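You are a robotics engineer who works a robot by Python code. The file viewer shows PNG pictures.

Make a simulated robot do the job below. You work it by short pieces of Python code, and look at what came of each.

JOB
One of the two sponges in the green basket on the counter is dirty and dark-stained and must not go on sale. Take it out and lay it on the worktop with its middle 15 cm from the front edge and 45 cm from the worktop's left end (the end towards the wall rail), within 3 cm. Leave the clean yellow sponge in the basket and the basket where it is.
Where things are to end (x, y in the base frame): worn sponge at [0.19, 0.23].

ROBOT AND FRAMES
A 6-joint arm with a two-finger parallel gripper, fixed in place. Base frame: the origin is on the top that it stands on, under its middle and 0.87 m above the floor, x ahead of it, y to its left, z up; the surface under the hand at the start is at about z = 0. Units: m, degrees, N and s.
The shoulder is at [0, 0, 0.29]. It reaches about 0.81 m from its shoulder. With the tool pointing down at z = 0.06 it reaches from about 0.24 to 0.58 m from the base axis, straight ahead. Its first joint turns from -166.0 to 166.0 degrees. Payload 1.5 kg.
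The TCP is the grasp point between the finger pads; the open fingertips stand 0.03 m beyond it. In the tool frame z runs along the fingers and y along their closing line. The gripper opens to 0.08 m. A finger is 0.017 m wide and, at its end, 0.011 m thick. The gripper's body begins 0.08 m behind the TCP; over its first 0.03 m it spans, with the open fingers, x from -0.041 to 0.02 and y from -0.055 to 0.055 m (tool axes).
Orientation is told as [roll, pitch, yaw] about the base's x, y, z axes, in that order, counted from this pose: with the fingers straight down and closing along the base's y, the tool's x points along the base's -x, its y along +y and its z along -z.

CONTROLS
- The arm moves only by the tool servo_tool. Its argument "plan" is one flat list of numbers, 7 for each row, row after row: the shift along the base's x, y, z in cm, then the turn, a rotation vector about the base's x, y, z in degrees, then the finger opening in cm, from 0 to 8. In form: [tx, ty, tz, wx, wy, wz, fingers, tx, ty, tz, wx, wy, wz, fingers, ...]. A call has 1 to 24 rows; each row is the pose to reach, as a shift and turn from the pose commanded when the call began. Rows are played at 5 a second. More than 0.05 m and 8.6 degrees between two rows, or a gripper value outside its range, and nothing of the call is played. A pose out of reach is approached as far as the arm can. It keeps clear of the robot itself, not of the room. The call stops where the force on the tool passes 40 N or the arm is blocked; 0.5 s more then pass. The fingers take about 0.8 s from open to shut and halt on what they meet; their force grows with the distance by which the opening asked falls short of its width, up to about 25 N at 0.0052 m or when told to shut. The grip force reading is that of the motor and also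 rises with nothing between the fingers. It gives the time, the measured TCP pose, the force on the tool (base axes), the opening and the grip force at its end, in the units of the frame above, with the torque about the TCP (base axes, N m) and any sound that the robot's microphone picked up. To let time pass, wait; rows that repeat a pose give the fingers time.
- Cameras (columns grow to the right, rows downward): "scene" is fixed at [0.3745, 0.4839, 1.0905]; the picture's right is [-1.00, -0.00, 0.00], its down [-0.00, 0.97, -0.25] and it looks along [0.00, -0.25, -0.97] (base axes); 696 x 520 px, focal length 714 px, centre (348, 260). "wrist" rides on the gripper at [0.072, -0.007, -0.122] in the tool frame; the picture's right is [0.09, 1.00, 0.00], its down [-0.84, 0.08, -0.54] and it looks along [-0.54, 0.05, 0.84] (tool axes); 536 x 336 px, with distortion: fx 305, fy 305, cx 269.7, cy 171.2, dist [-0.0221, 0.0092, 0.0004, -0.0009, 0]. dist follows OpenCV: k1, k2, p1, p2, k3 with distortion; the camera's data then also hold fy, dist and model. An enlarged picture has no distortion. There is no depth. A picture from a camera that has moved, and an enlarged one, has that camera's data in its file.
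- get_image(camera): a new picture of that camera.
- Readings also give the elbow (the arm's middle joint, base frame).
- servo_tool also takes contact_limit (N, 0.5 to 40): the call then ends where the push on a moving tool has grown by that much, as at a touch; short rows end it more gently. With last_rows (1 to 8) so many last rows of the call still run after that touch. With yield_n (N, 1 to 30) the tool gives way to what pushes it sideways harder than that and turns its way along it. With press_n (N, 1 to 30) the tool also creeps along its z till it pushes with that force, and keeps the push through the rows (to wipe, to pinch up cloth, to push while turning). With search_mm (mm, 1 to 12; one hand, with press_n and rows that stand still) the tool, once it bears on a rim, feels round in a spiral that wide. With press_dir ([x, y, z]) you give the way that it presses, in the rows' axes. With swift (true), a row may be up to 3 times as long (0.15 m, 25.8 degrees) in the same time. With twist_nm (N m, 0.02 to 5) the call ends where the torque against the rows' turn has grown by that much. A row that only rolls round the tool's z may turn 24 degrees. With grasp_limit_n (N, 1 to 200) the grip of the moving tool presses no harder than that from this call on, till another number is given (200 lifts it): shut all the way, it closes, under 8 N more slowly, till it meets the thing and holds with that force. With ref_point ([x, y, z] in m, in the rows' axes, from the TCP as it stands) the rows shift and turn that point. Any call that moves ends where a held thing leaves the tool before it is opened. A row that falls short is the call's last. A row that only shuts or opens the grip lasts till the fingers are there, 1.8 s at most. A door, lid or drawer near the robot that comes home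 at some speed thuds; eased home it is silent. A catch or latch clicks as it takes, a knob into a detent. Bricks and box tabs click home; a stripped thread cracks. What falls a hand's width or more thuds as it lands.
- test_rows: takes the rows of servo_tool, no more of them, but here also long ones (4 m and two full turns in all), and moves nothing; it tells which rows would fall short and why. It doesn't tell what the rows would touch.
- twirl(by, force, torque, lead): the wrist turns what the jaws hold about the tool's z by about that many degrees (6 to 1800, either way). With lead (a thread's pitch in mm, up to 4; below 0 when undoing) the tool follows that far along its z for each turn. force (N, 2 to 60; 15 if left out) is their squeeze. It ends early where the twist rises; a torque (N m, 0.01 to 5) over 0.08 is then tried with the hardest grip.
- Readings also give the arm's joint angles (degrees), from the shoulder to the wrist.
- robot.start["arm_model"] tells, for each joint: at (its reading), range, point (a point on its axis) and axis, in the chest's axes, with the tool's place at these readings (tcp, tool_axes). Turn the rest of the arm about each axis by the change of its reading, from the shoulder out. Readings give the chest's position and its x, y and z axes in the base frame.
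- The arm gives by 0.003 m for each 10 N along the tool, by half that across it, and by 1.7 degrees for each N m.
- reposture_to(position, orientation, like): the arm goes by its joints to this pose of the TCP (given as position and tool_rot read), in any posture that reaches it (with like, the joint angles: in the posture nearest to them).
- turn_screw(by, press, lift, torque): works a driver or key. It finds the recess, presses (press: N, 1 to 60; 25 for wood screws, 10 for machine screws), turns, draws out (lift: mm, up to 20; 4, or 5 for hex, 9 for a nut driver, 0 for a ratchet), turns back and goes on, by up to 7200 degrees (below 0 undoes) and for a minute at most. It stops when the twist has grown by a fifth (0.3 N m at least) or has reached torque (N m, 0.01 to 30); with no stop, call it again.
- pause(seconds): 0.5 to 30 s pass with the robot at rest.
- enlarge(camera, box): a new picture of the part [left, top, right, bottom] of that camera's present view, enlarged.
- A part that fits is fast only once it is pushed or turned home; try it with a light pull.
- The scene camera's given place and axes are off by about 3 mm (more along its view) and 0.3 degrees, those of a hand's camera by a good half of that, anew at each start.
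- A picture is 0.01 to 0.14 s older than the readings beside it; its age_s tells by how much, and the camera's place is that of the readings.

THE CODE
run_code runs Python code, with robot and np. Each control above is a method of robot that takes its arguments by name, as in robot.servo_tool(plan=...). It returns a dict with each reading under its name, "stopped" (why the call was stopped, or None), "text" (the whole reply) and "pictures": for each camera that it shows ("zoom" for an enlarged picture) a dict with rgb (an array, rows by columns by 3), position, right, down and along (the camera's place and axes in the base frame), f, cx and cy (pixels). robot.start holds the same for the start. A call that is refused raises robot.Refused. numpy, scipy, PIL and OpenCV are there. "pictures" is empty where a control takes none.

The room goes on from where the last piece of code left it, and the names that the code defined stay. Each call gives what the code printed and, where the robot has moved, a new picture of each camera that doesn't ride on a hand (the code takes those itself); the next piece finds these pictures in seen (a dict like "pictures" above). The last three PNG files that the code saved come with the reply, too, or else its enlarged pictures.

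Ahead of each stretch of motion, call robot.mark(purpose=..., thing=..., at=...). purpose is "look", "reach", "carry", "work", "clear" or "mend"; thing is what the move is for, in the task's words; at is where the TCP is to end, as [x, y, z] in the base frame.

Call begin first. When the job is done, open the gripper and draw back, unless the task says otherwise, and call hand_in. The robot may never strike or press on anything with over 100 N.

Request:
begin()

```text
The code runs in /workdir/runs/start0.
time: 0.0
position: [0.3586, 0.2149, 0.3407]
tool_rot: [0.0, 0.0, 0.0]
wrist_force: [-0.7, -0.6, -0.7]
wrist_torque: [0.03, -0.01, 0.02]
opening: 0.0801
grasp_force: 0.0
joint angles: [-30.9, 21.3, 0.0, 73.4, -32.0, 102.8, -1.0]
elbow: [0.1172, 0.0697, 0.5612]
chest position: [-0.0002, -0.0003, 0.29]
chest axes: [[1.0, 0.0, 0.0], [0.0, 1.0, 0.0], [0.0, 0.0, 1.0]]
at 0 s; pictures: scene
```

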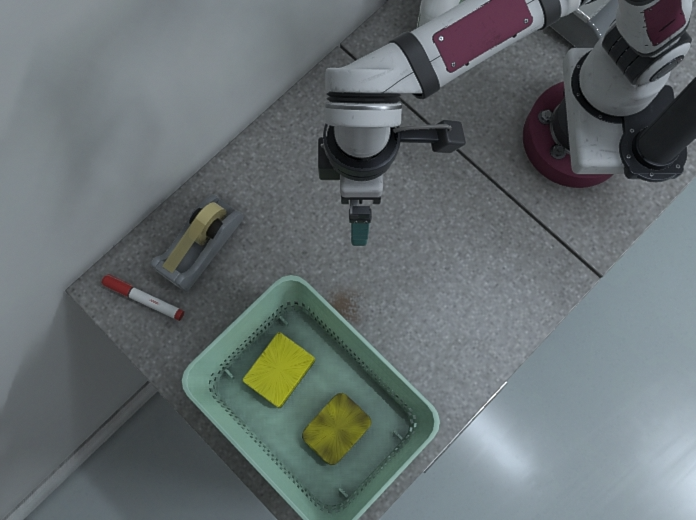

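```python
from PIL import Image
print(robot.start.keys())
print(robot.start['arm_model'])
p=robot.start['pictures']
for k,v in p.items(): print(k,{a:b for a,b in v.items() if a!='rgb'})
z=robot.enlarge(camera='scene',box=[170,260,450,520])
print({a:b for a,b in z['pictures']['zoom'].items() if a!='rgb'}, z['pictures']['zoom']['rgb'].shape)
Image.fromarray(z['pictures']['zoom']['rgb']).save('z1.png')
z2=robot.enlarge(camera='scene',box=[280,380,400,480])
Image.fromarray(z2['pictures']['zoom']['rgb']).save('z2.png')
print({a:b for a,b in z2['pictures']['zoom'].items() if a!='rgb'}, z2['pictures']['zoom']['rgb'].shape)
w=robot.get_image(camera='wrist')
print({a:b for a,b in w['pictures']['wrist'].items() if a!='rgb'})
Image.fromarray(w['pictures']['wrist']['rgb']).save('w.png')
```

```text
dict_keys(['stopped', 'text', 'time', 'position', 'tool_rot', 'wrist_force', 'wrist_torque', 'opening', 'grasp_force', 'joint angles', 'elbow', 'chest position', 'chest axes', 'pictures', 'arm_model'])
{'at': [-30.92, 21.33, 0.0, 73.45, -32.01, 102.81, -1.02], 'range': [[-164.0, 164.0], [-84.0, 118.0], [0.0, 0.0], [2.0, 147.0], [-164.0, 164.0], [-164.0, 164.0], [-172.0, 172.0]], 'point': [[0.0, 0.0, -0.1], [0.0, 0.0, 0.0], [0.0281, 0.0168, 0.0839], [0.1176, 0.0704, 0.2686], [0.1963, 0.1176, 0.291], [0.3591, 0.2151, 0.2752], [0.3591, 0.2152, 0.2052]], 'axis': [[0.0, 0.0, -1.0], [-0.5138, 0.8579, 0.0], [0.0, 0.0, 0.0], [-0.5138, 0.8579, 0.0], [0.8549, 0.512, -0.0832], [0.0176, 0.8664, -0.499], [-0.0001, 0.0013, -1.0]], 'slides': [False, False, False, False, False, False, False], 'tcp': [0.3591, 0.2154, 0.0502], 'tool_axes': [[-1.0, 0.0025, 0.0001], [0.0025, 1.0, 0.0013], [-0.0001, 0.0013, -1.0]]}
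scene {'position': array([0.3745, 0.4839, 1.0905]), 'right': array([-1.e+00, -1.e-04,  0.e+00]), 'down': array([-1.000e-04,  9.681e-01, -2.504e-01]), 'along': array([ 0.    , -0.2504, -0.9681]), 'f': 714.3, 'cx': 348.0, 'cy': 260.0, 'age_s': 0.098}
wrist {'position': array([0.2867, 0.2089, 0.4601]), 'right': array([-0.0902,  0.9959,  0.0021]), 'down': array([0.837 , 0.0747, 0.542 ]), 'along': array([ 0.5397,  0.0507, -0.8403]), 'f': 305.0, 'cx': 269.7, 'cy': 171.2, 'fy': 305.0, 'dist': array([-0.0221,  0.0092,  0.0004, -0.0009,  0.    ]), 'model': 'radial', 'age_s': 0.095}
{'position': array([0.3745, 0.4839, 1.0905]), 'right': array([-1.e+00, -1.e-04,  0.e+00]), 'down': array([-1.000e-04,  9.681e-01, -2.504e-01]), 'along': array([ 0.    , -0.2504, -0.9681]), 'f': 1428.7, 'cx': 424.0, 'cy': 0.0, 'age_s': 0.098} (520, 696, 3)
{'position': array([0.3745, 0.4839, 1.0905]), 'right': array([-1.e+00, -1.e-04,  0.e+00]), 'down': array([-1.000e-04,  9.681e-01, -2.504e-01]), 'along': array([ 0.    , -0.2504, -0.9681]), 'f': 3714.6, 'cx': 389.6, 'cy': -624.0, 'age_s': 0.098} (520, 696, 3)
{'position': array([0.2867, 0.2089, 0.4601]), 'right': array([-0.0902,  0.9959,  0.0021]), 'down': array([0.837 , 0.0747, 0.542 ]), 'along': array([ 0.5397,  0.0507, -0.8403]), 'f': 305.0, 'cx': 269.7, 'cy': 171.2, 'fy': 305.0, 'dist': array([-0.0221,  0.0092,  0.0004, -0.0009,  0.    ]), 'model': 'radial', 'age_s': 0.095}
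at 0 s; pictures: z1.png, z2.png, w.png
```

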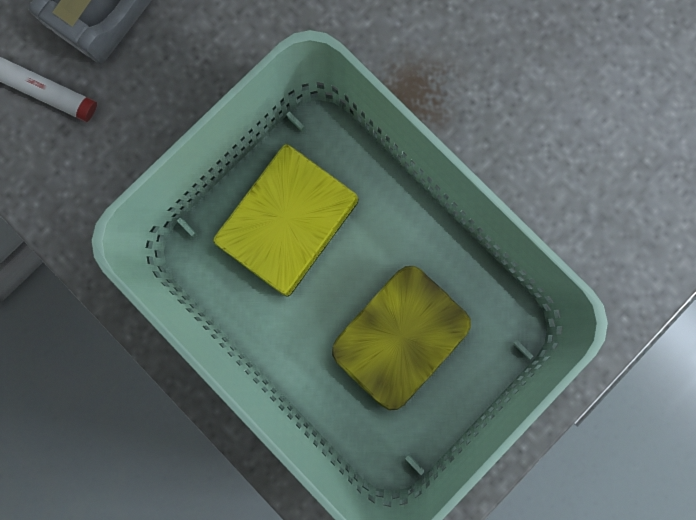

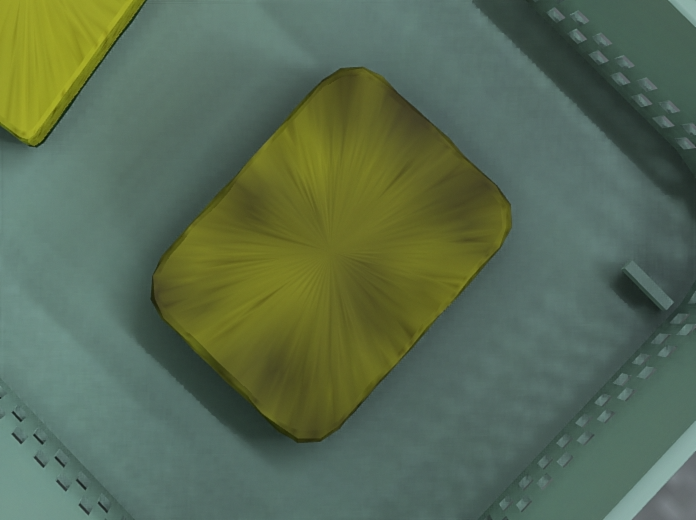

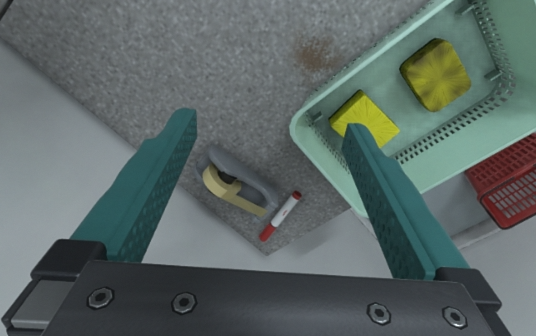

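```python
zw=robot.enlarge(camera='wrist',box=[380,25,500,125])['pictures']['zoom']
Image.fromarray(zw['rgb']).save('zw.png')
print({a:b for a,b in zw.items() if a!='rgb'},zw['rgb'].shape)
zw2=robot.enlarge(camera='wrist',box=[270,0,536,230])['pictures']['zoom']
Image.fromarray(zw2['rgb']).save('zw2.png')
print({a:b for a,b in zw2.items() if a!='rgb'},zw2['rgb'].shape)
zs=z2['pictures']['zoom']; zs1=z['pictures']['zoom']; sc=p['scene']
def ray(c,u,v):
    d=c['along']+c['right']*(u-c['cx'])/c['f']+c['down']*(v-c['cy'])/c.get('fy',c['f'])
    return np.array(c['position']),d/np.linalg.norm(d)
def atz(c,u,v,z):
    o,d=ray(c,u,v); return o+d*(z-o[2])/d[2]
def tri(*rs):
    A=np.zeros((3,3));b=np.zeros(3)
    for o,d in rs:
        M=np.eye(3)-np.outer(d,d);A+=M;b+=M@o
    x=np.linalg.solve(A,b)
    return x,[np.linalg.norm(np.cross(x-o,d)) for o,d in rs]
def proj(c,P):
    q=np.array(P)-c['position']; z=q@c['along']
    return np.array([c['cx']+c['f']*(q@c['right'])/z,c['cy']+c.get('fy',c['f'])*(q@c['down'])/z])
for n,uv in dict(backleft=(66,291),left2=(272,514),front1=(384,516),front2=(602,277),front3=(690,183),back2=(340,44)).items(): print(n,atz(sc,*uv,0))
print(proj(sc,[.19,.23,0]))
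```

```text
{'position': array([0.2867, 0.2089, 0.4601]), 'right': array([-0.0902,  0.9959,  0.0021]), 'down': array([0.837 , 0.0747, 0.542 ]), 'along': array([ 0.5397,  0.0507, -0.8403]), 'f': 993.0, 'cx': -293.0, 'cy': 482.9, 'age_s': 0.095} (332, 536, 3)
{'position': array([0.2867, 0.2089, 0.4601]), 'right': array([-0.0902,  0.9959,  0.0021]), 'down': array([0.837 , 0.0747, 0.542 ]), 'along': array([ 0.5397,  0.0507, -0.8403]), 'f': 433.4, 'cx': 135.0, 'cy': 247.1, 'age_s': 0.095} (332, 536, 3)
backleft [0.81426558 0.25181752 0.        ]
left2 [0.48421872 0.580722   0.        ]
front1 [0.32250811 0.58343598 0.        ]
front2 [-0.02360369  0.22932157  0.        ]
front3 [-0.18028173  0.07277052  0.        ]
back2 [ 0.38822322 -0.17983165  0.        ]
[465.7590544  277.40874961]
at 0 s; pictures: zw.png, zw2.png
```

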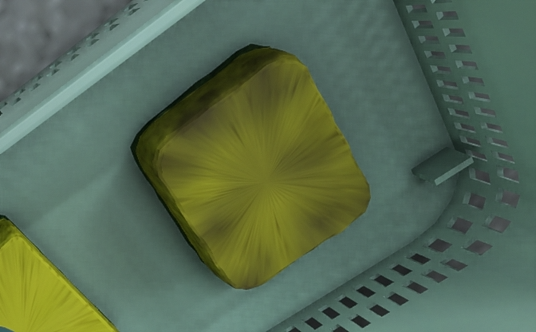

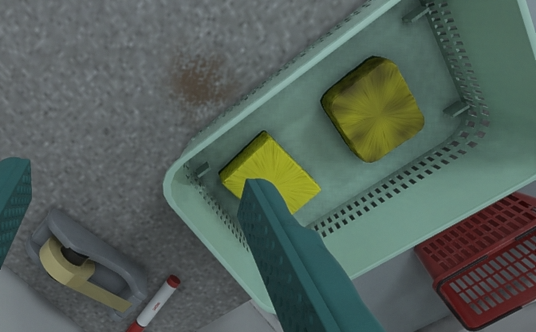

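```python
print('centre',tri(ray(zs,333,256),ray(zw,267,183)))
print('clean corner',tri(ray(zs1,287,145),ray(zw2,222,178)),tri(ray(zs1,357,197),ray(zw2,266,134)),tri(ray(zs1,285,294),ray(zw2,321,191)))
print('rib',tri(ray(zs,627,266),ray(zw,432,180)),tri(ray(zs,670,306),ray(zw,470,157)))
print('rim corner',tri(ray(zs1,310,32),ray(zw2,164,185)))
print('stain',tri(ray(zs1,418,88),ray(zw2,196,78)))
for zt in (.03,.035):
  print(zt,[atz(zs,*uv,zt).round(4) for uv in [(333,256),(352,66),(512,212),(308,443),(151,290)]])
  print([atz(zw,*uv,zt).round(4) for uv in [(267,183),(157,145),(290,53),(370,200),(242,289)]])
import cv2
im=zs['rgb'].astype(int)
m=((im[...,0]-im[...,2])>15).astype(np.uint8)
n,l,st,ce=cv2.connectedComponentsWithStats(m)
k=l[256,333]
cs,_=cv2.findContours((l==k).astype(np.uint8),cv2.RETR_EXTERNAL,cv2.CHAIN_APPROX_NONE)
P=np.array([atz(zs,u,v,.033)[:2] for u,v in cs[0][:,0]])
print(cv2.minAreaRect((P*1000).astype(np.float32)))
Image.fromarray(zw['rgb']).resize((1340,830),Image.LANCZOS).save('a.png')
Image.fromarray(zw2['rgb']).resize((1340,830),Image.LANCZOS).save('b.png')
```

```text
centre (array([0.38927782, 0.46248057, 0.02836747]), [np.float64(0.0010099976957243437), np.float64(0.0010099976957242292)])
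clean corner (array([0.47557511, 0.32146531, 0.01603353]), [np.float64(0.0033080647721085783), np.float64(0.003308064772108588)]) (array([0.42287125, 0.35937069, 0.01265943]), [np.float64(0.002318493722655633), np.float64(0.002318493722655733)]) (array([0.47477369, 0.43122591, 0.02723159]), [np.float64(0.00134182939482905), np.float64(0.0013418293948290355)])
rib (array([0.33616833, 0.45926738, 0.13835832]), [np.float64(0.02216893355374922), np.float64(0.02216893355374919)]) (array([0.32696931, 0.46898636, 0.13721822]), [np.float64(0.023472881988434235), np.float64(0.0234728819884342)])
rim corner (array([0.45505776, 0.25048649, 0.0901337 ]), [np.float64(0.0020525439703449246), np.float64(0.00205254397034482)])
stain (array([0.37577268, 0.27629991, 0.01064867]), [np.float64(0.0037950568813254907), np.float64(0.003795056881325565)])
0.03 [array([0.3902, 0.4622, 0.03  ]), array([0.3851, 0.4101, 0.03  ]), array([0.3404, 0.4502, 0.03  ]), array([0.3969, 0.5121, 0.03  ]), array([0.4406, 0.4713, 0.03  ])]
[array([0.3879, 0.4619, 0.03  ]), array([0.3766, 0.4091, 0.03  ]), array([0.3365, 0.4505, 0.03  ]), array([0.3911, 0.5096, 0.03  ]), array([0.4358, 0.4695, 0.03  ])]
0.035 [array([0.3901, 0.4623, 0.035 ]), array([0.385 , 0.4105, 0.035 ]), array([0.3405, 0.4504, 0.035 ]), array([0.3968, 0.512 , 0.035 ]), array([0.4403, 0.4714, 0.035 ])]
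[array([0.3868, 0.4589, 0.035 ]), array([0.3756, 0.4068, 0.035 ]), array([0.3359, 0.4477, 0.035 ]), array([0.3898, 0.5061, 0.035 ]), array([0.4341, 0.4665, 0.035 ])]
((390.95635986328125, 461.0203552246094), (89.92440795898438, 68.06303405761719), 47.326438903808594)
at 0 s; pictures: a.png, b.png
```

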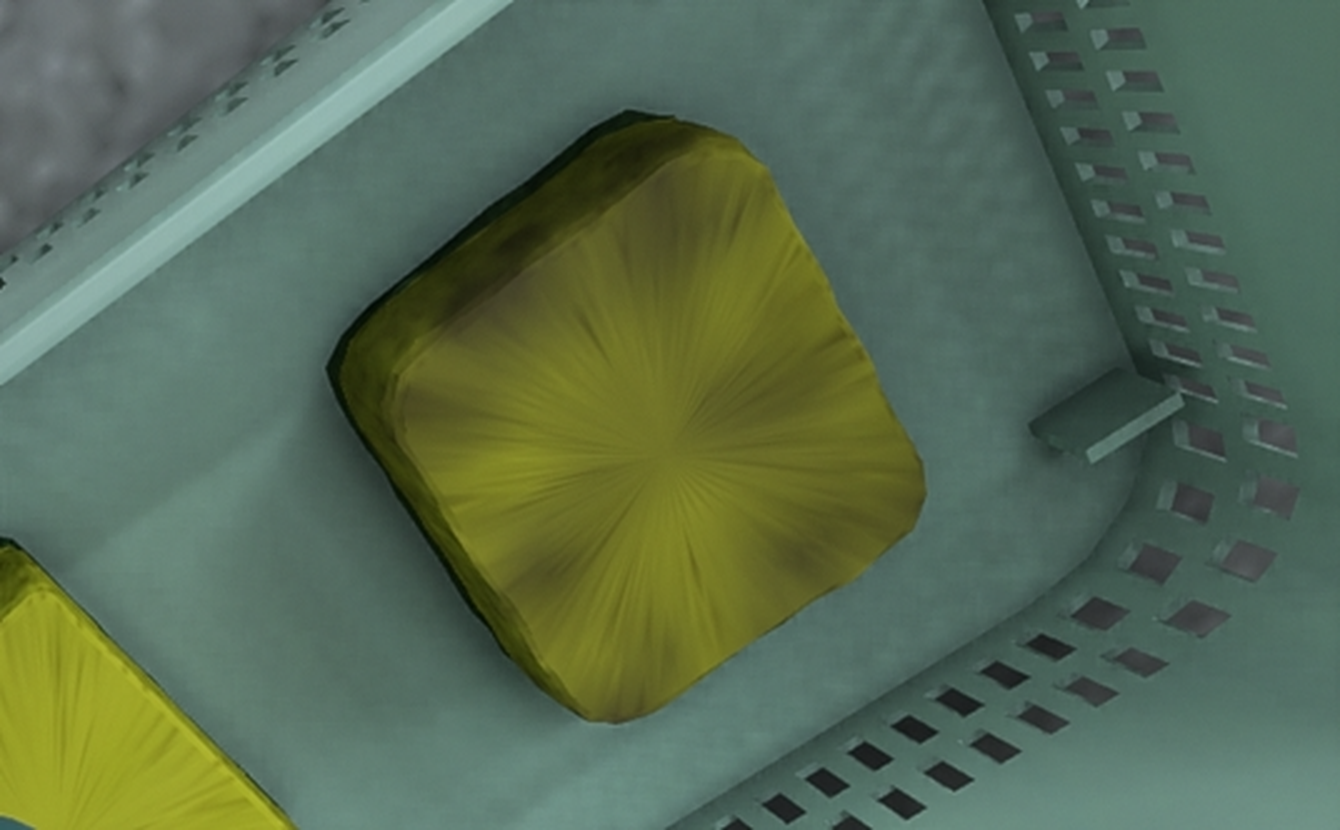

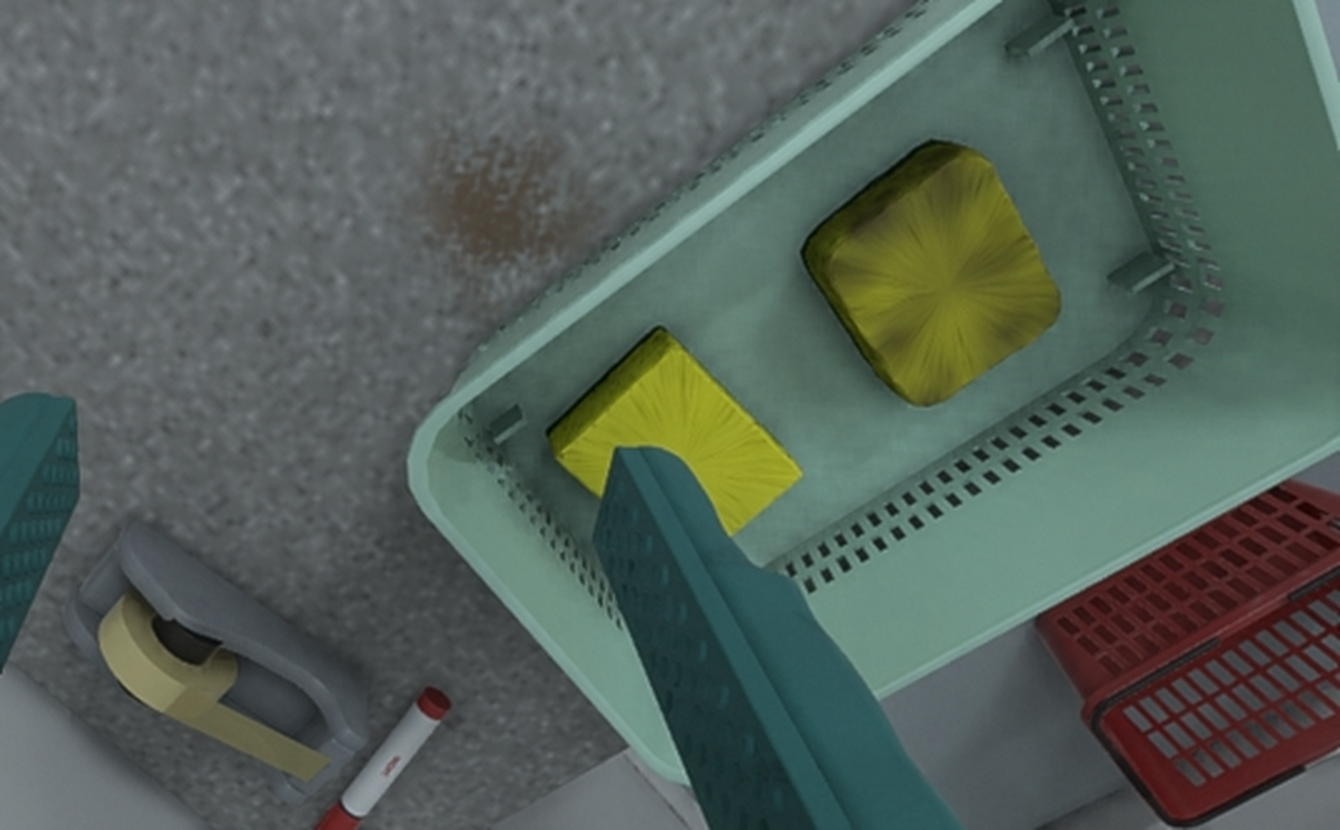

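```python
from scipy.spatial.transform import Rotation as R, Slerp
a=np.radians(47.3); er=np.array([np.cos(a),np.sin(a),0]); et=np.array([-np.sin(a),np.cos(a),0])
print('rib top',tri(ray(zs1,406,458),ray(zw,1087/2.5,455/2.5)),tri(ray(zs1,422,473),ray(zw,1180/2.5,398/2.5)))
rt=tri(ray(zs1,406,458),ray(zw,1087/2.5,455/2.5))[0]
for zz in (0,.003,.006,.01): print(zz,atz(zw,1033/2.5,430/2.5,zz),atz(zw,328/2.5,368/2.5,zz),atz(zw,630/2.5,111/2.5,zz))
for zz in (.08,.09,.1,.11,.12):
    f=lambda c,u,v:(round(atz(c,u,v,zz)@er,3),round(atz(c,u,v,zz)@et,3))
    print(zz,'near S',np.array([f(zs1,345,48),f(zs1,590,293)]).tolist(),'W',np.array([f(zw2,480/2.5,387/2.5),f(zw2,975/2.5,5/2.5)]).tolist())
    print(zz,'far S',np.array([f(zs1,104,274),f(zs1,330,506)]).tolist(),'W',np.array([f(zw2,885/2.5,688/2.5),f(zw2,1335/2.5,443/2.5)]).tolist())
p0=np.array(robot.start['position'])
def ori(yaw,tilt): return R.from_euler('z',yaw,degrees=True)*R.from_euler('y',-tilt,degrees=True)
for tilt in (0,4,7,10,15):
  for zz in (.16,.04):
    T=np.array([.389,.462,zz])-er*np.tan(np.radians(tilt))*(zz-.02)
    r=robot.test_rows(plan=[*((T-p0)*100),*ori(47.3,tilt).as_rotvec(degrees=True),8])
    print(tilt,zz,r['text'])
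```

```text
rib top (array([0.38601025, 0.54589144, 0.01362518]), [np.float64(0.001458617713051286), np.float64(0.0014586177130513378)]) (array([0.37450594, 0.55598711, 0.01550886]), [np.float64(0.0014421218689879643), np.float64(0.0014421218689878923)])
0 [0.38410048 0.54448461 0.        ] [0.38487432 0.41176059 0.        ] [0.33814239 0.44964092 0.        ]
0.003 [0.3834654  0.54229649 0.003     ] [0.38423419 0.41043787 0.003     ] [0.33780697 0.44807121 0.003     ]
0.006 [0.38283031 0.54010837 0.006     ] [0.38359406 0.40911515 0.006     ] [0.33747154 0.4465015  0.006     ]
0.01 [0.38198354 0.53719088 0.01      ] [0.38274056 0.40735153 0.01      ] [0.33702432 0.44440856 0.01      ]
0.08 near S [[0.483, -0.142], [0.494, 0.103]] W [[0.491, -0.127], [0.496, 0.061]]
0.08 far S [[0.713, -0.154], [0.717, 0.067]] W [[0.718, -0.08], [0.726, 0.1]]
0.09 near S [[0.484, -0.14], [0.495, 0.102]] W [[0.487, -0.125], [0.492, 0.058]]
0.09 far S [[0.712, -0.152], [0.716, 0.067]] W [[0.708, -0.08], [0.716, 0.096]]
0.1 near S [[0.485, -0.138], [0.496, 0.102]] W [[0.483, -0.123], [0.488, 0.055]]
0.1 far S [[0.711, -0.15], [0.715, 0.066]] W [[0.698, -0.08], [0.706, 0.091]]
0.11 near S [[0.486, -0.136], [0.497, 0.101]] W [[0.479, -0.122], [0.484, 0.051]]
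0.11 far S [[0.71, -0.148], [0.714, 0.066]] W [[0.689, -0.08], [0.696, 0.087]]
0.12 near S [[0.488, -0.134], [0.498, 0.101]] W [[0.476, -0.12], [0.48, 0.048]]
0.12 far S [[0.709, -0.146], [0.713, 0.066]] W [[0.679, -0.079], [0.686, 0.082]]
0 0.16 would fall short: row 1 (row 1: the arm is stretched; short by 0.05 m and 8.0 degrees; no clear posture reaches the last pose from here; it does with the tool turned by [30.0, 1.0, 0.0] degrees about the base axes)
0 0.04 would fall short: row 1 (row 1: the arm is stretched; short by 0.039 m and 5.0 degrees; no clear posture reaches the last pose from here; it does with the tool turned by [30.0, 1.0, 0.0] degrees about the base axes)
4 0.16 would fall short: row 1 (row 1: the arm is stretched; short by 0.006 m and 1.0 degrees; no clear posture reaches the last pose from here; it does with the tool turned by [11.0, -10.0, 0.0] degrees about the base axes)
4 0.04 would fall short: row 1 (row 1: the arm is stretched; short by 0.008 m and 1.0 degrees; no clear posture reaches the last pose from here; it does with the tool turned by [11.0, -10.0, 0.0] degrees about the base axes)
7 0.16 every row is in reach
7 0.04 every row is in reach
10 0.16 every row is in reach
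10 0.04 every row is in reach
15 0.16 every row is in reach
15 0.04 every row is in reach
at 0 s; pictures: scene
```

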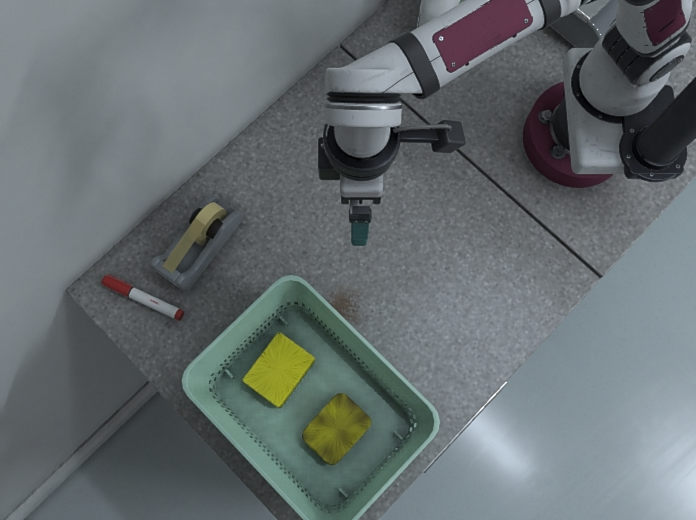

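```python
cmd_p=p0.copy(); cmd_R=R.identity()
from math import comb
def mkplan(ctrl,R1,n,grip,rot_span=(0,1)):
    C=[cmd_p]+[np.array(c,float) for c in ctrl]; k=len(C)-1
    ts=np.linspace(0,1,400)
    B=sum(comb(k,i)*((ts**i)*(1-ts)**(k-i))[:,None]*C[i] for i in range(k+1))
    L=np.r_[0,np.cumsum(np.linalg.norm(np.diff(B,axis=0),axis=1))]; L/=L[-1]
    rv=(R1*cmd_R.inv()).as_rotvec(degrees=True); rows=[]
    for j in range(1,n+1):
        s=(1-np.cos(np.pi*j/n))/2
        P=np.array([np.interp(s,L,B[:,i]) for i in range(3)])
        q=np.clip((s-rot_span[0])/(rot_span[1]-rot_span[0]),0,1)
        rows.append([*((P-cmd_p)*100),*(rv*q),grip])
    return np.array(rows)
def go(ctrl,R1,n,grip,rot_span=(0,1),**kw):
    global cmd_p,cmd_R
    pl=[float(x) for x in mkplan(ctrl,R1,n,grip,rot_span).ravel()]
    t=robot.test_rows(plan=pl)['text']
    if 'every row is in reach' not in t: print(t); return None
    r=robot.servo_tool(plan=pl,**kw)
    print(r['text'])
    cmd_p=np.array(ctrl[-1],float) if not r['stopped'] else np.array(r['position']); cmd_R=R1
    return r
Rg=ori(47.3,10); ax=Rg.apply([0,0,-1])
S=np.array([.389,.4615,.018])
G=S-ax*(.023/-ax[2]); pre=G-ax*.08
print(G,pre)
robot.mark(purpose='reach',thing='worn sponge',at=G.tolist())
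r=go([pre-ax*.14,pre],Rg,14,8,rot_span=(0,.92))
w=robot.get_image(camera='wrist')['pictures']['wrist']
Image.fromarray(w['rgb']).resize((1072,672),Image.LANCZOS).save('w.png')
```

```text
[0.38624971 0.45851954 0.041     ] [0.37682881 0.44831021 0.11978462]
time: 3.2
position: [0.3764, 0.4485, 0.1202]
tool_rot: [0.1, -9.8, 47.4]
wrist_force: [0.8, 0.3, 0.0]
wrist_torque: [-0.01, -0.02, -0.01]
opening: 0.0801
grasp_force: 0.1
joint angles: [-50.1, 60.2, 0.0, 50.7, -19.7, 69.8, -16.3]
elbow: [0.1779, 0.2127, 0.4111]
joints allow a turn about the tool's z of: [180.0, -150.0]
chest position: [-0.0002, -0.0003, 0.29]
chest axes: [[1.0, 0.0, 0.0], [0.0, 1.0, 0.0], [0.0, 0.0, 1.0]]
at 3 s; pictures: scene, w.png
```

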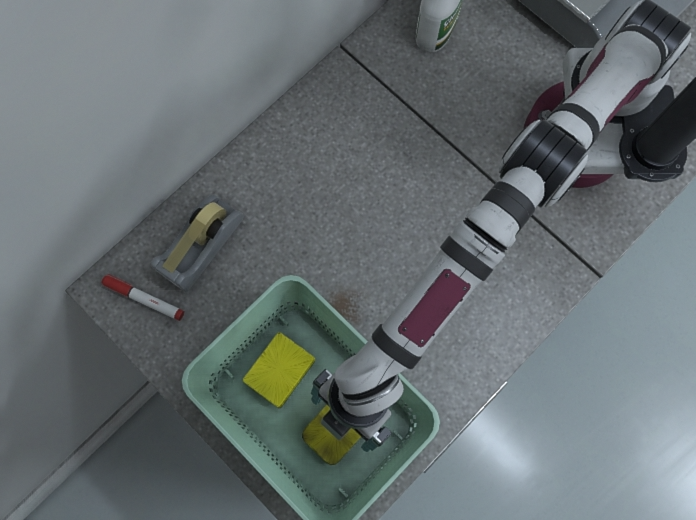

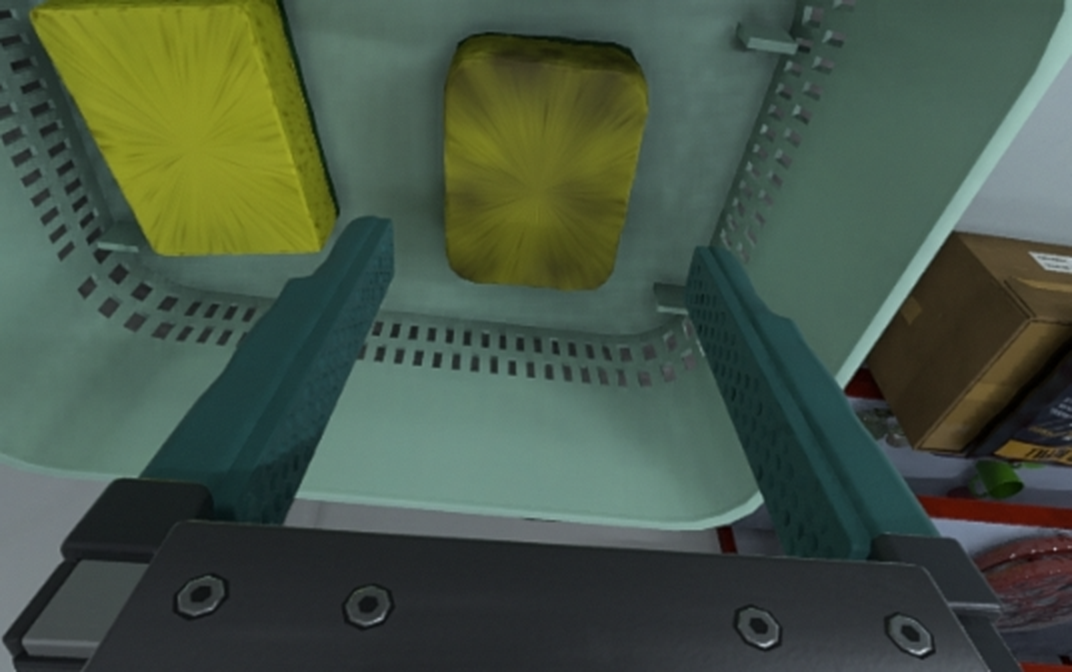

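```python
def ray(c,u,v):
    x,y=(u-c['cx'])/c['f'],(v-c['cy'])/c.get('fy',c['f'])
    if 'dist' in c:
        K=np.array([[c['f'],0,c['cx']],[0,c['fy'],c['cy']],[0,0,1]])
        x,y=cv2.undistortPoints(np.array([[[u,v]]],float),K,np.array(c['dist'])).ravel()
    d=c['along']+c['right']*x+c['down']*y
    return np.array(c['position']),d/np.linalg.norm(d)
print('centre',tri(ray(w,539/2,190/2),ray(zw,267,183)),tri(ray(w,539/2,190/2),ray(zw,267,183),ray(zs,333,256)))
print('rib foot',tri(ray(w,655/2,308/2),ray(zw,1033/2.5,430/2.5)))
print('rib top',tri(ray(w,671/2,311/2),ray(zw,1087/2.5,455/2.5)))
f=lambda P:np.round([(P-S)@er,(P-S)@et,P[2]],4)
for uv in [(445,100),(444,180),(446,250),(648,105),(634,185),(617,260),(545,62),(530,288)]:
    print(uv,f(atz(w,uv[0]/2,uv[1]/2,.029)))
pn=np.array(r['position'])
for uv in [(392,222),(696,250)]:
    o,d=ray(w,uv[0]/2,uv[1]/2); P=o+d*((pn+ax*.03-o)@ax)/(d@ax); print('tip',f(P))
print(f(pn+ax*.03))
```

```text
centre (array([0.38565269, 0.45694901, 0.03758752]), [np.float64(0.0005859415421874933), np.float64(0.0005859415421876341)]) (array([0.38924871, 0.46226137, 0.02690648]), [np.float64(0.0011332521597502687), np.float64(0.0014085871152878903), np.float64(0.0010122118465289577)])
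rib foot (array([0.36409804, 0.48167649, 0.09004486]), [np.float64(0.002615078632252658), np.float64(0.0026150786322525405)])
rib top (array([0.38352635, 0.54892452, 0.01315583]), [np.float64(0.0022857792741573144), np.float64(0.002285779274157376)])
(445, 100) [-0.0309 -0.0336  0.029 ]
(444, 180) [-0.0022 -0.0342  0.029 ]
(446, 250) [ 0.0278 -0.0338  0.029 ]
(648, 105) [-0.0358  0.0323  0.029 ]
(634, 185) [-0.007   0.0334  0.029 ]
(617, 260) [0.0256 0.0331 0.029 ]
(545, 62) [-0.0458 -0.0024  0.029 ]
(530, 288) [0.0429 0.0002 0.029 ]
tip [-0.0212 -0.0398  0.0892]
tip [-0.0208  0.0414  0.0893]
[-0.0129  0.0004  0.0907]
at 3 s; pictures: none, as the robot has not moved
```

```python
G=G-et*.001-er*.001+np.array([0,0,-.001])
robot.mark(purpose='reach',thing='worn sponge',at=G.tolist())
r=go([G],Rg,7,8)
if not r['stopped'] and np.linalg.norm(r['wrist_force'])<4:
    r=robot.servo_tool(plan=[0,0,0,0,0,0,0],grasp_limit_n=10); print(r['text'])
w=robot.get_image(camera='wrist')['pictures']['wrist']
Image.fromarray(w['rgb']).resize((1072,672),Image.LANCZOS).save('w.png')
```

```text
time: 5.1
position: [0.3862, 0.457, 0.0378]
tool_rot: [0.1, -9.8, 47.4]
wrist_force: [0.2, -0.8, -0.6]
wrist_torque: [-0.04, 0.01, 0.0]
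opening: 0.0801
grasp_force: 0.1
joint angles: [-49.9, 72.4, 0.0, 42.7, -17.9, 64.5, -14.8]
elbow: [0.1906, 0.2249, 0.3495]
joints allow a turn about the tool's z of: [180.0, -150.0]
chest position: [-0.0002, -0.0003, 0.29]
chest axes: [[1.0, 0.0, 0.0], [0.0, 1.0, 0.0], [0.0, 0.0, 1.0]]
time: 8.6
position: [0.3865, 0.4577, 0.0392]
tool_rot: [0.1, -9.8, 47.4]
wrist_force: [0.0, -0.3, 0.3]
mean force: [-0.16, 0.01, 0.1]
wrist_torque: [-0.03, -0.02, 0.05]
opening: 0.0444
grasp_force: 6.4
joint angles: [-49.9, 72.3, 0.0, 42.8, -17.9, 64.6, -14.8]
elbow: [0.1895, 0.2254, 0.351]
joints allow a turn about the tool's z of: [180.0, -150.0]
chest position: [-0.0002, -0.0003, 0.29]
chest axes: [[1.0, 0.0, 0.0], [0.0, 1.0, 0.0], [0.0, 0.0, 1.0]]
at 9 s; pictures: scene, w.png
```

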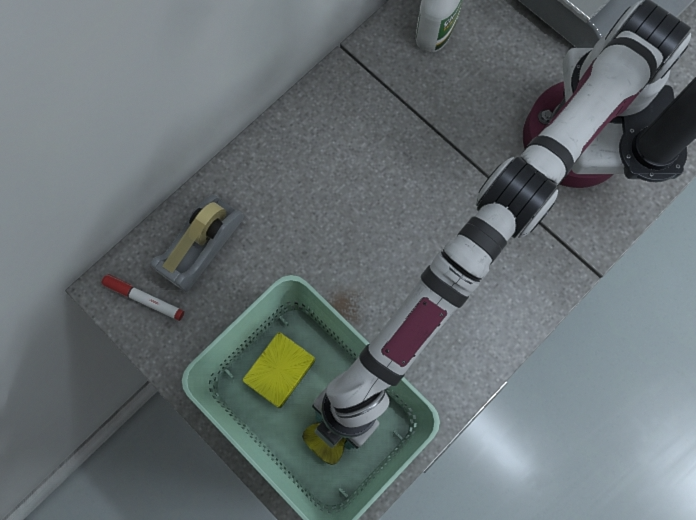

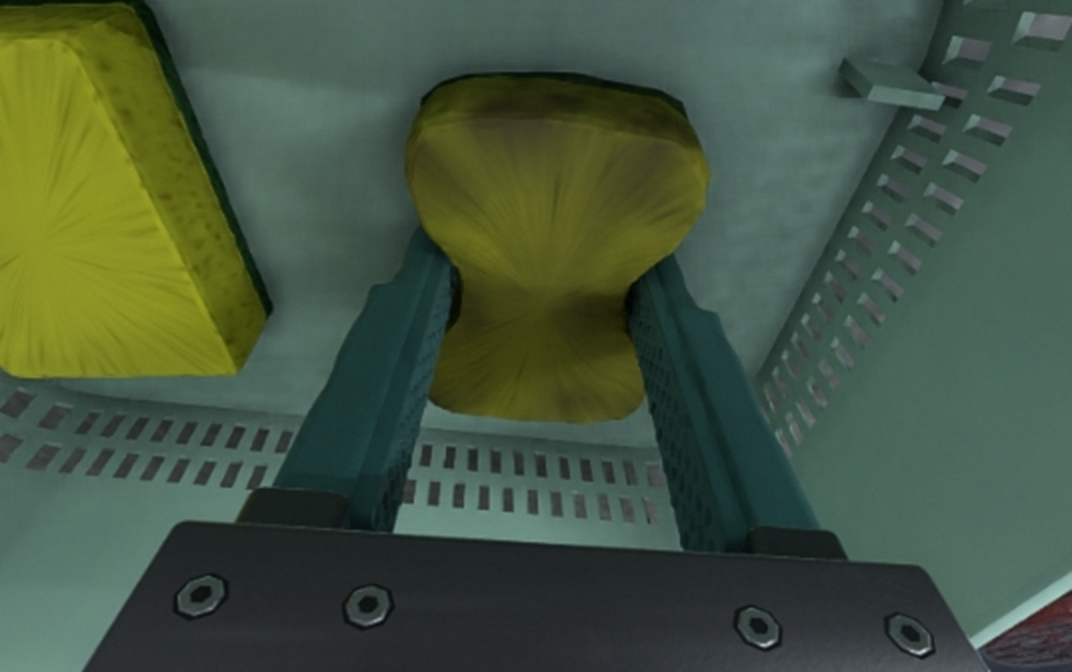

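```python
T=np.array([.188,.227,.0365])
up=np.array([0,0,1.])
ctrl=[G-ax*.17,G-ax*.2,T+up*.18+er*.02,T+up*.1,T]
pl=mkplan(ctrl,Rg,22,0)
for row in pl:
    P=cmd_p+row[:3]/100; print(round(P@er,3),round(P[2],3))
print(np.linalg.norm(np.diff(pl[:,:3],axis=0),axis=1).max())
print(robot.test_rows(plan=[float(x) for x in pl.ravel()])['text'])
```

```text
0.597 0.043
0.596 0.05
0.594 0.062
0.591 0.079
0.586 0.1
0.579 0.125
0.567 0.151
0.547 0.175
0.519 0.192
0.485 0.2
0.449 0.199
0.414 0.193
0.381 0.181
0.351 0.165
0.328 0.144
0.311 0.121
0.301 0.097
0.297 0.076
0.295 0.059
0.294 0.047
0.294 0.039
0.294 0.036
3.5754017025800473
would fall short: row 21, 22 (row 21: the arm can't take that pose from this posture; short by 0.004 m and 0.0 degrees; another posture of the arm reaches the last pose)
at 9 s; pictures: scene
```

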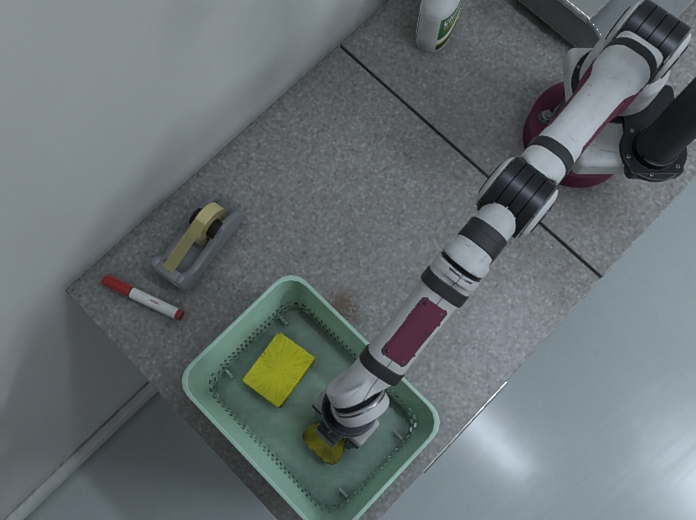

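```python
off=Rg.inv().apply(np.array([.3885,.4605,.016])-np.array([.3865,.4577,.0392]))
for yaw,tilt in [(47.3,8),(47.3,7),(47.3,6),(47.3,4),(30,10),(30,8),(15,10),(0,10),(65,10),(80,10)]:
    R1=ori(yaw,tilt); T=np.array([.19,.23,.0135])-R1.apply(off)
    ctrl=[G-ax*.17,G-ax*.2,T+up*.18+er*.02,T+up*.1,T]
    pl=mkplan(ctrl,R1,22,0,(.3,.9))
    print(yaw,tilt,T.round(4),robot.test_rows(plan=[float(x) for x in pl.ravel()])['text'])
```

```text
47.3 8 [0.1886 0.2278 0.0368] every row is in reach
47.3 7 [0.1888 0.2281 0.0368] every row is in reach
47.3 6 [0.1891 0.2284 0.0369] every row is in reach
47.3 4 [0.1897 0.229  0.0369] every row is in reach
30 10 [0.1873 0.2279 0.0367] every row is in reach
30 8 [0.188  0.2283 0.0368] every row is in reach
15 10 [0.1868 0.2287 0.0367] every row is in reach
0 10 [0.1866 0.2296 0.0367] every row is in reach
65 10 [0.1889 0.2267 0.0367] every row is in reach
80 10 [0.1898 0.2266 0.0367] every row is in reach
at 9 s; pictures: scene
```

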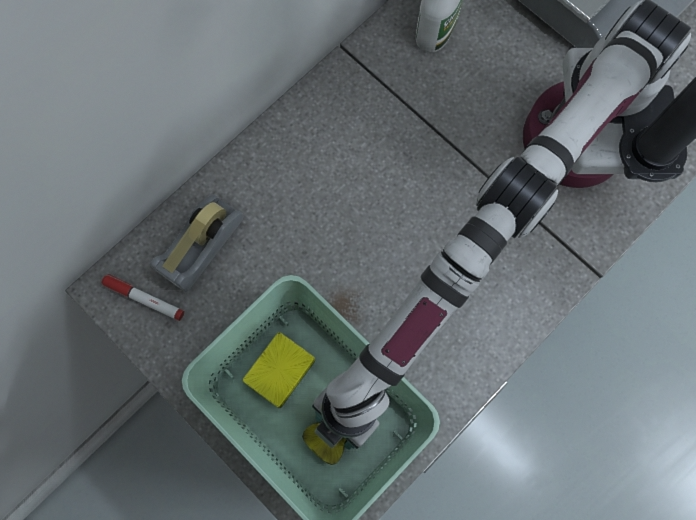

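```python
R1=ori(47.3,7); T=np.array([.19,.23,.014])-R1.apply(off)
ctrl=[G-ax*.17,G-ax*.2,T+up*.18+er*.02,T+up*.1,T]
robot.mark(purpose='carry',thing='worn sponge',at=T.tolist())
r=go(ctrl,R1,22,0,(.3,.9))
w=robot.get_image(camera='wrist')['pictures']['wrist']
Image.fromarray(w['rgb']).resize((1072,672),Image.LANCZOS).save('w.png')
```

```text
time: 13.3
position: [0.1888, 0.2277, 0.0389]
tool_rot: [0.1, -7.1, 47.3]
wrist_force: [0.4, -0.2, 2.9]
wrist_torque: [0.0, -0.05, 0.0]
opening: 0.0367
grasp_force: 7.9
joint angles: [-50.7, 31.9, 0.0, 136.7, -6.9, 4.9, 7.8]
elbow: [0.1173, 0.144, 0.5289]
joints allow a turn about the tool's z of: [170.0, -190.0]
chest position: [-0.0002, -0.0003, 0.29]
chest axes: [[1.0, 0.0, 0.0], [0.0, 1.0, 0.0], [0.0, 0.0, 1.0]]
at 13 s; pictures: scene, w.png
```

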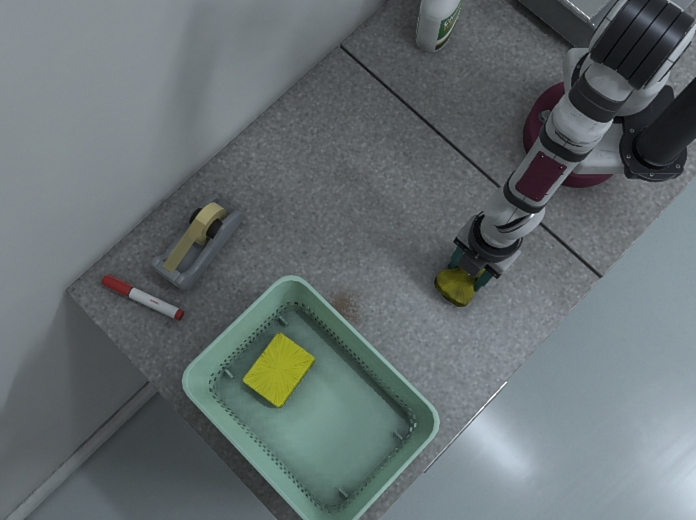

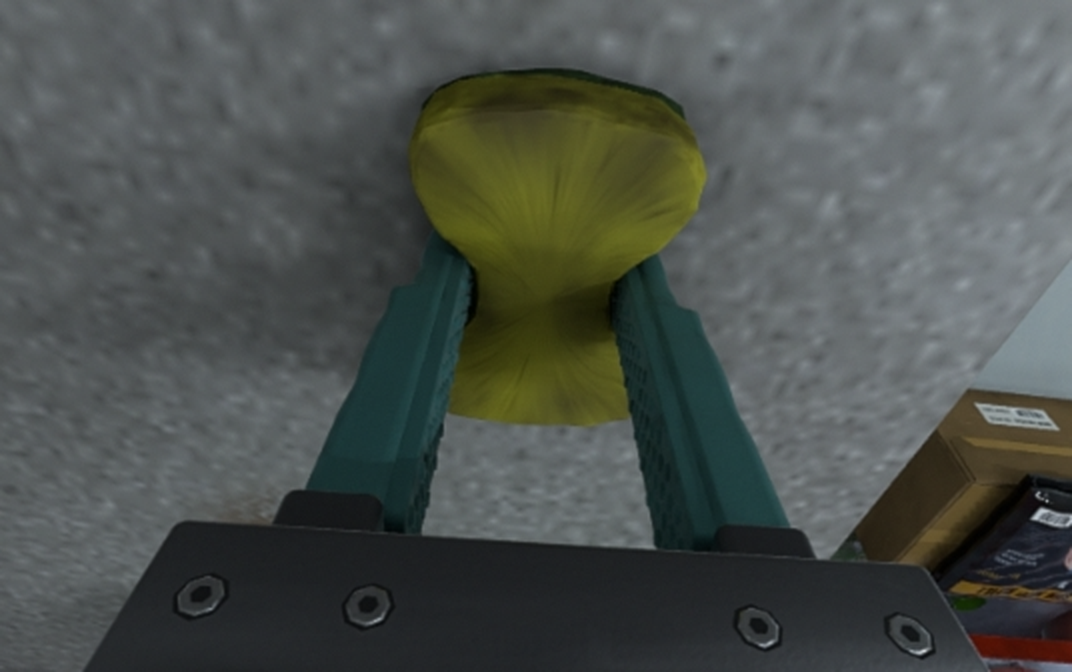

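```python
ax1=R1.apply([0,0,-1]); U=T+up*.13
robot.mark(purpose='clear',thing='worn sponge',at=U.tolist())
r=robot.servo_tool(plan=[0,0,0,0,0,0,8]); print(r['opening'])
if r['opening']>.076: r=go([U],R1,7,8)
zf=robot.enlarge(camera='scene',box=[400,225,530,325])['pictures']['zoom']
Image.fromarray(zf['rgb']).save('zf.png')
w=robot.get_image(camera='wrist')['pictures']['wrist']
Image.fromarray(w['rgb']).resize((1072,672),Image.LANCZOS).save('w.png')
print(proj(zf,[.19,.23,.026]),proj(w,[.19,.23,.026])*2)
```

```text
0.0799
time: 15.7
position: [0.1892, 0.2267, 0.1696]
tool_rot: [0.0, -7.2, 47.5]
wrist_force: [0.5, 0.7, 0.4]
wrist_torque: [-0.02, 0.0, -0.02]
opening: 0.0799
grasp_force: 0.0
joint angles: [-50.5, 6.3, 0.0, 133.2, -10.7, 38.6, -6.2]
elbow: [0.042, 0.0488, 0.5826]
joints allow a turn about the tool's z of: [180.0, -160.0]
chest position: [-0.0002, -0.0003, 0.29]
chest axes: [[1.0, 0.0, 0.0], [0.0, 1.0, 0.0], [0.0, 0.0, 1.0]]
[366.07482351 252.51085278] [545.15066496 113.85963423]
at 16 s; pictures: scene, zf.png, w.png
```

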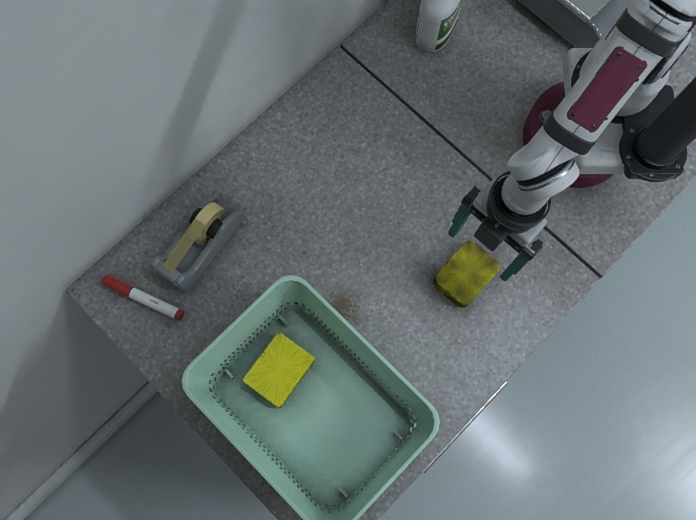

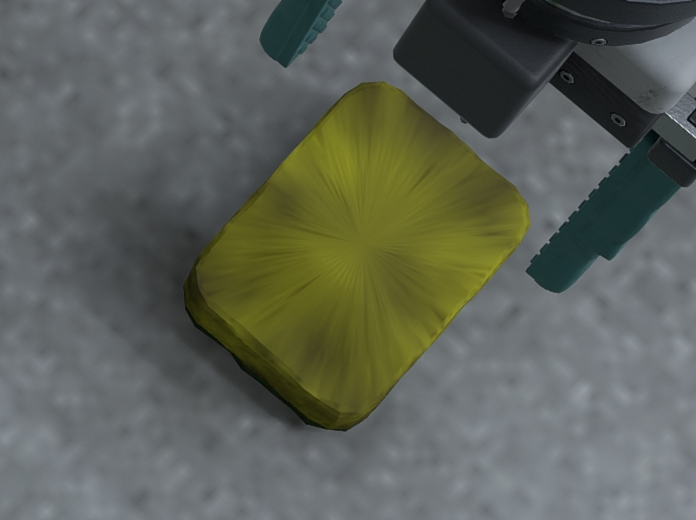

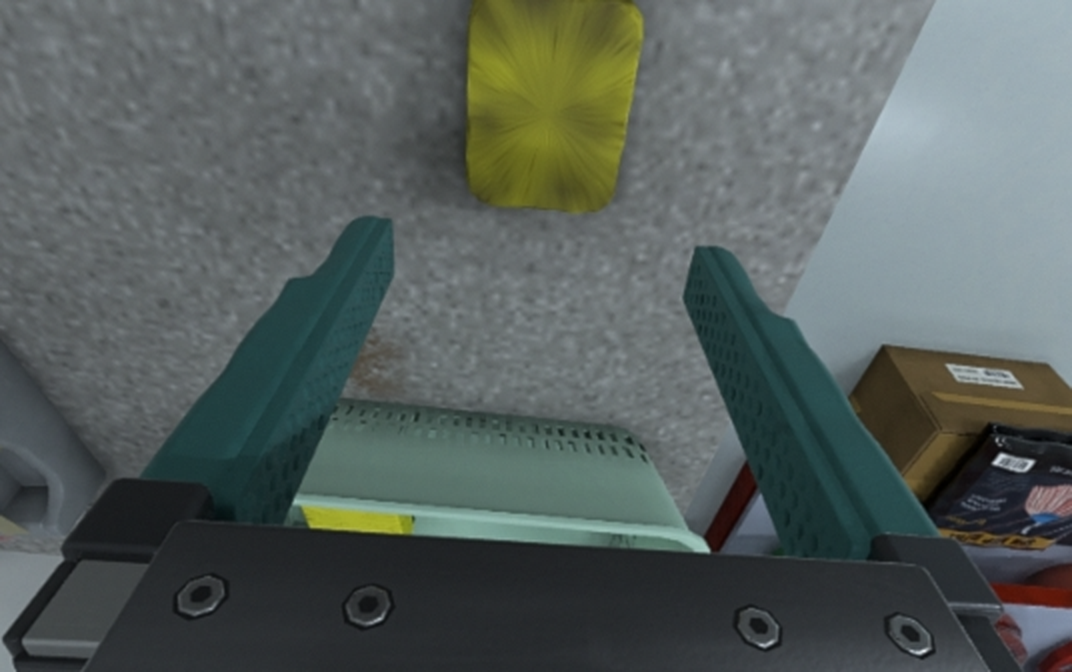

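Request:
hand_in()

```text
Handed in.
```

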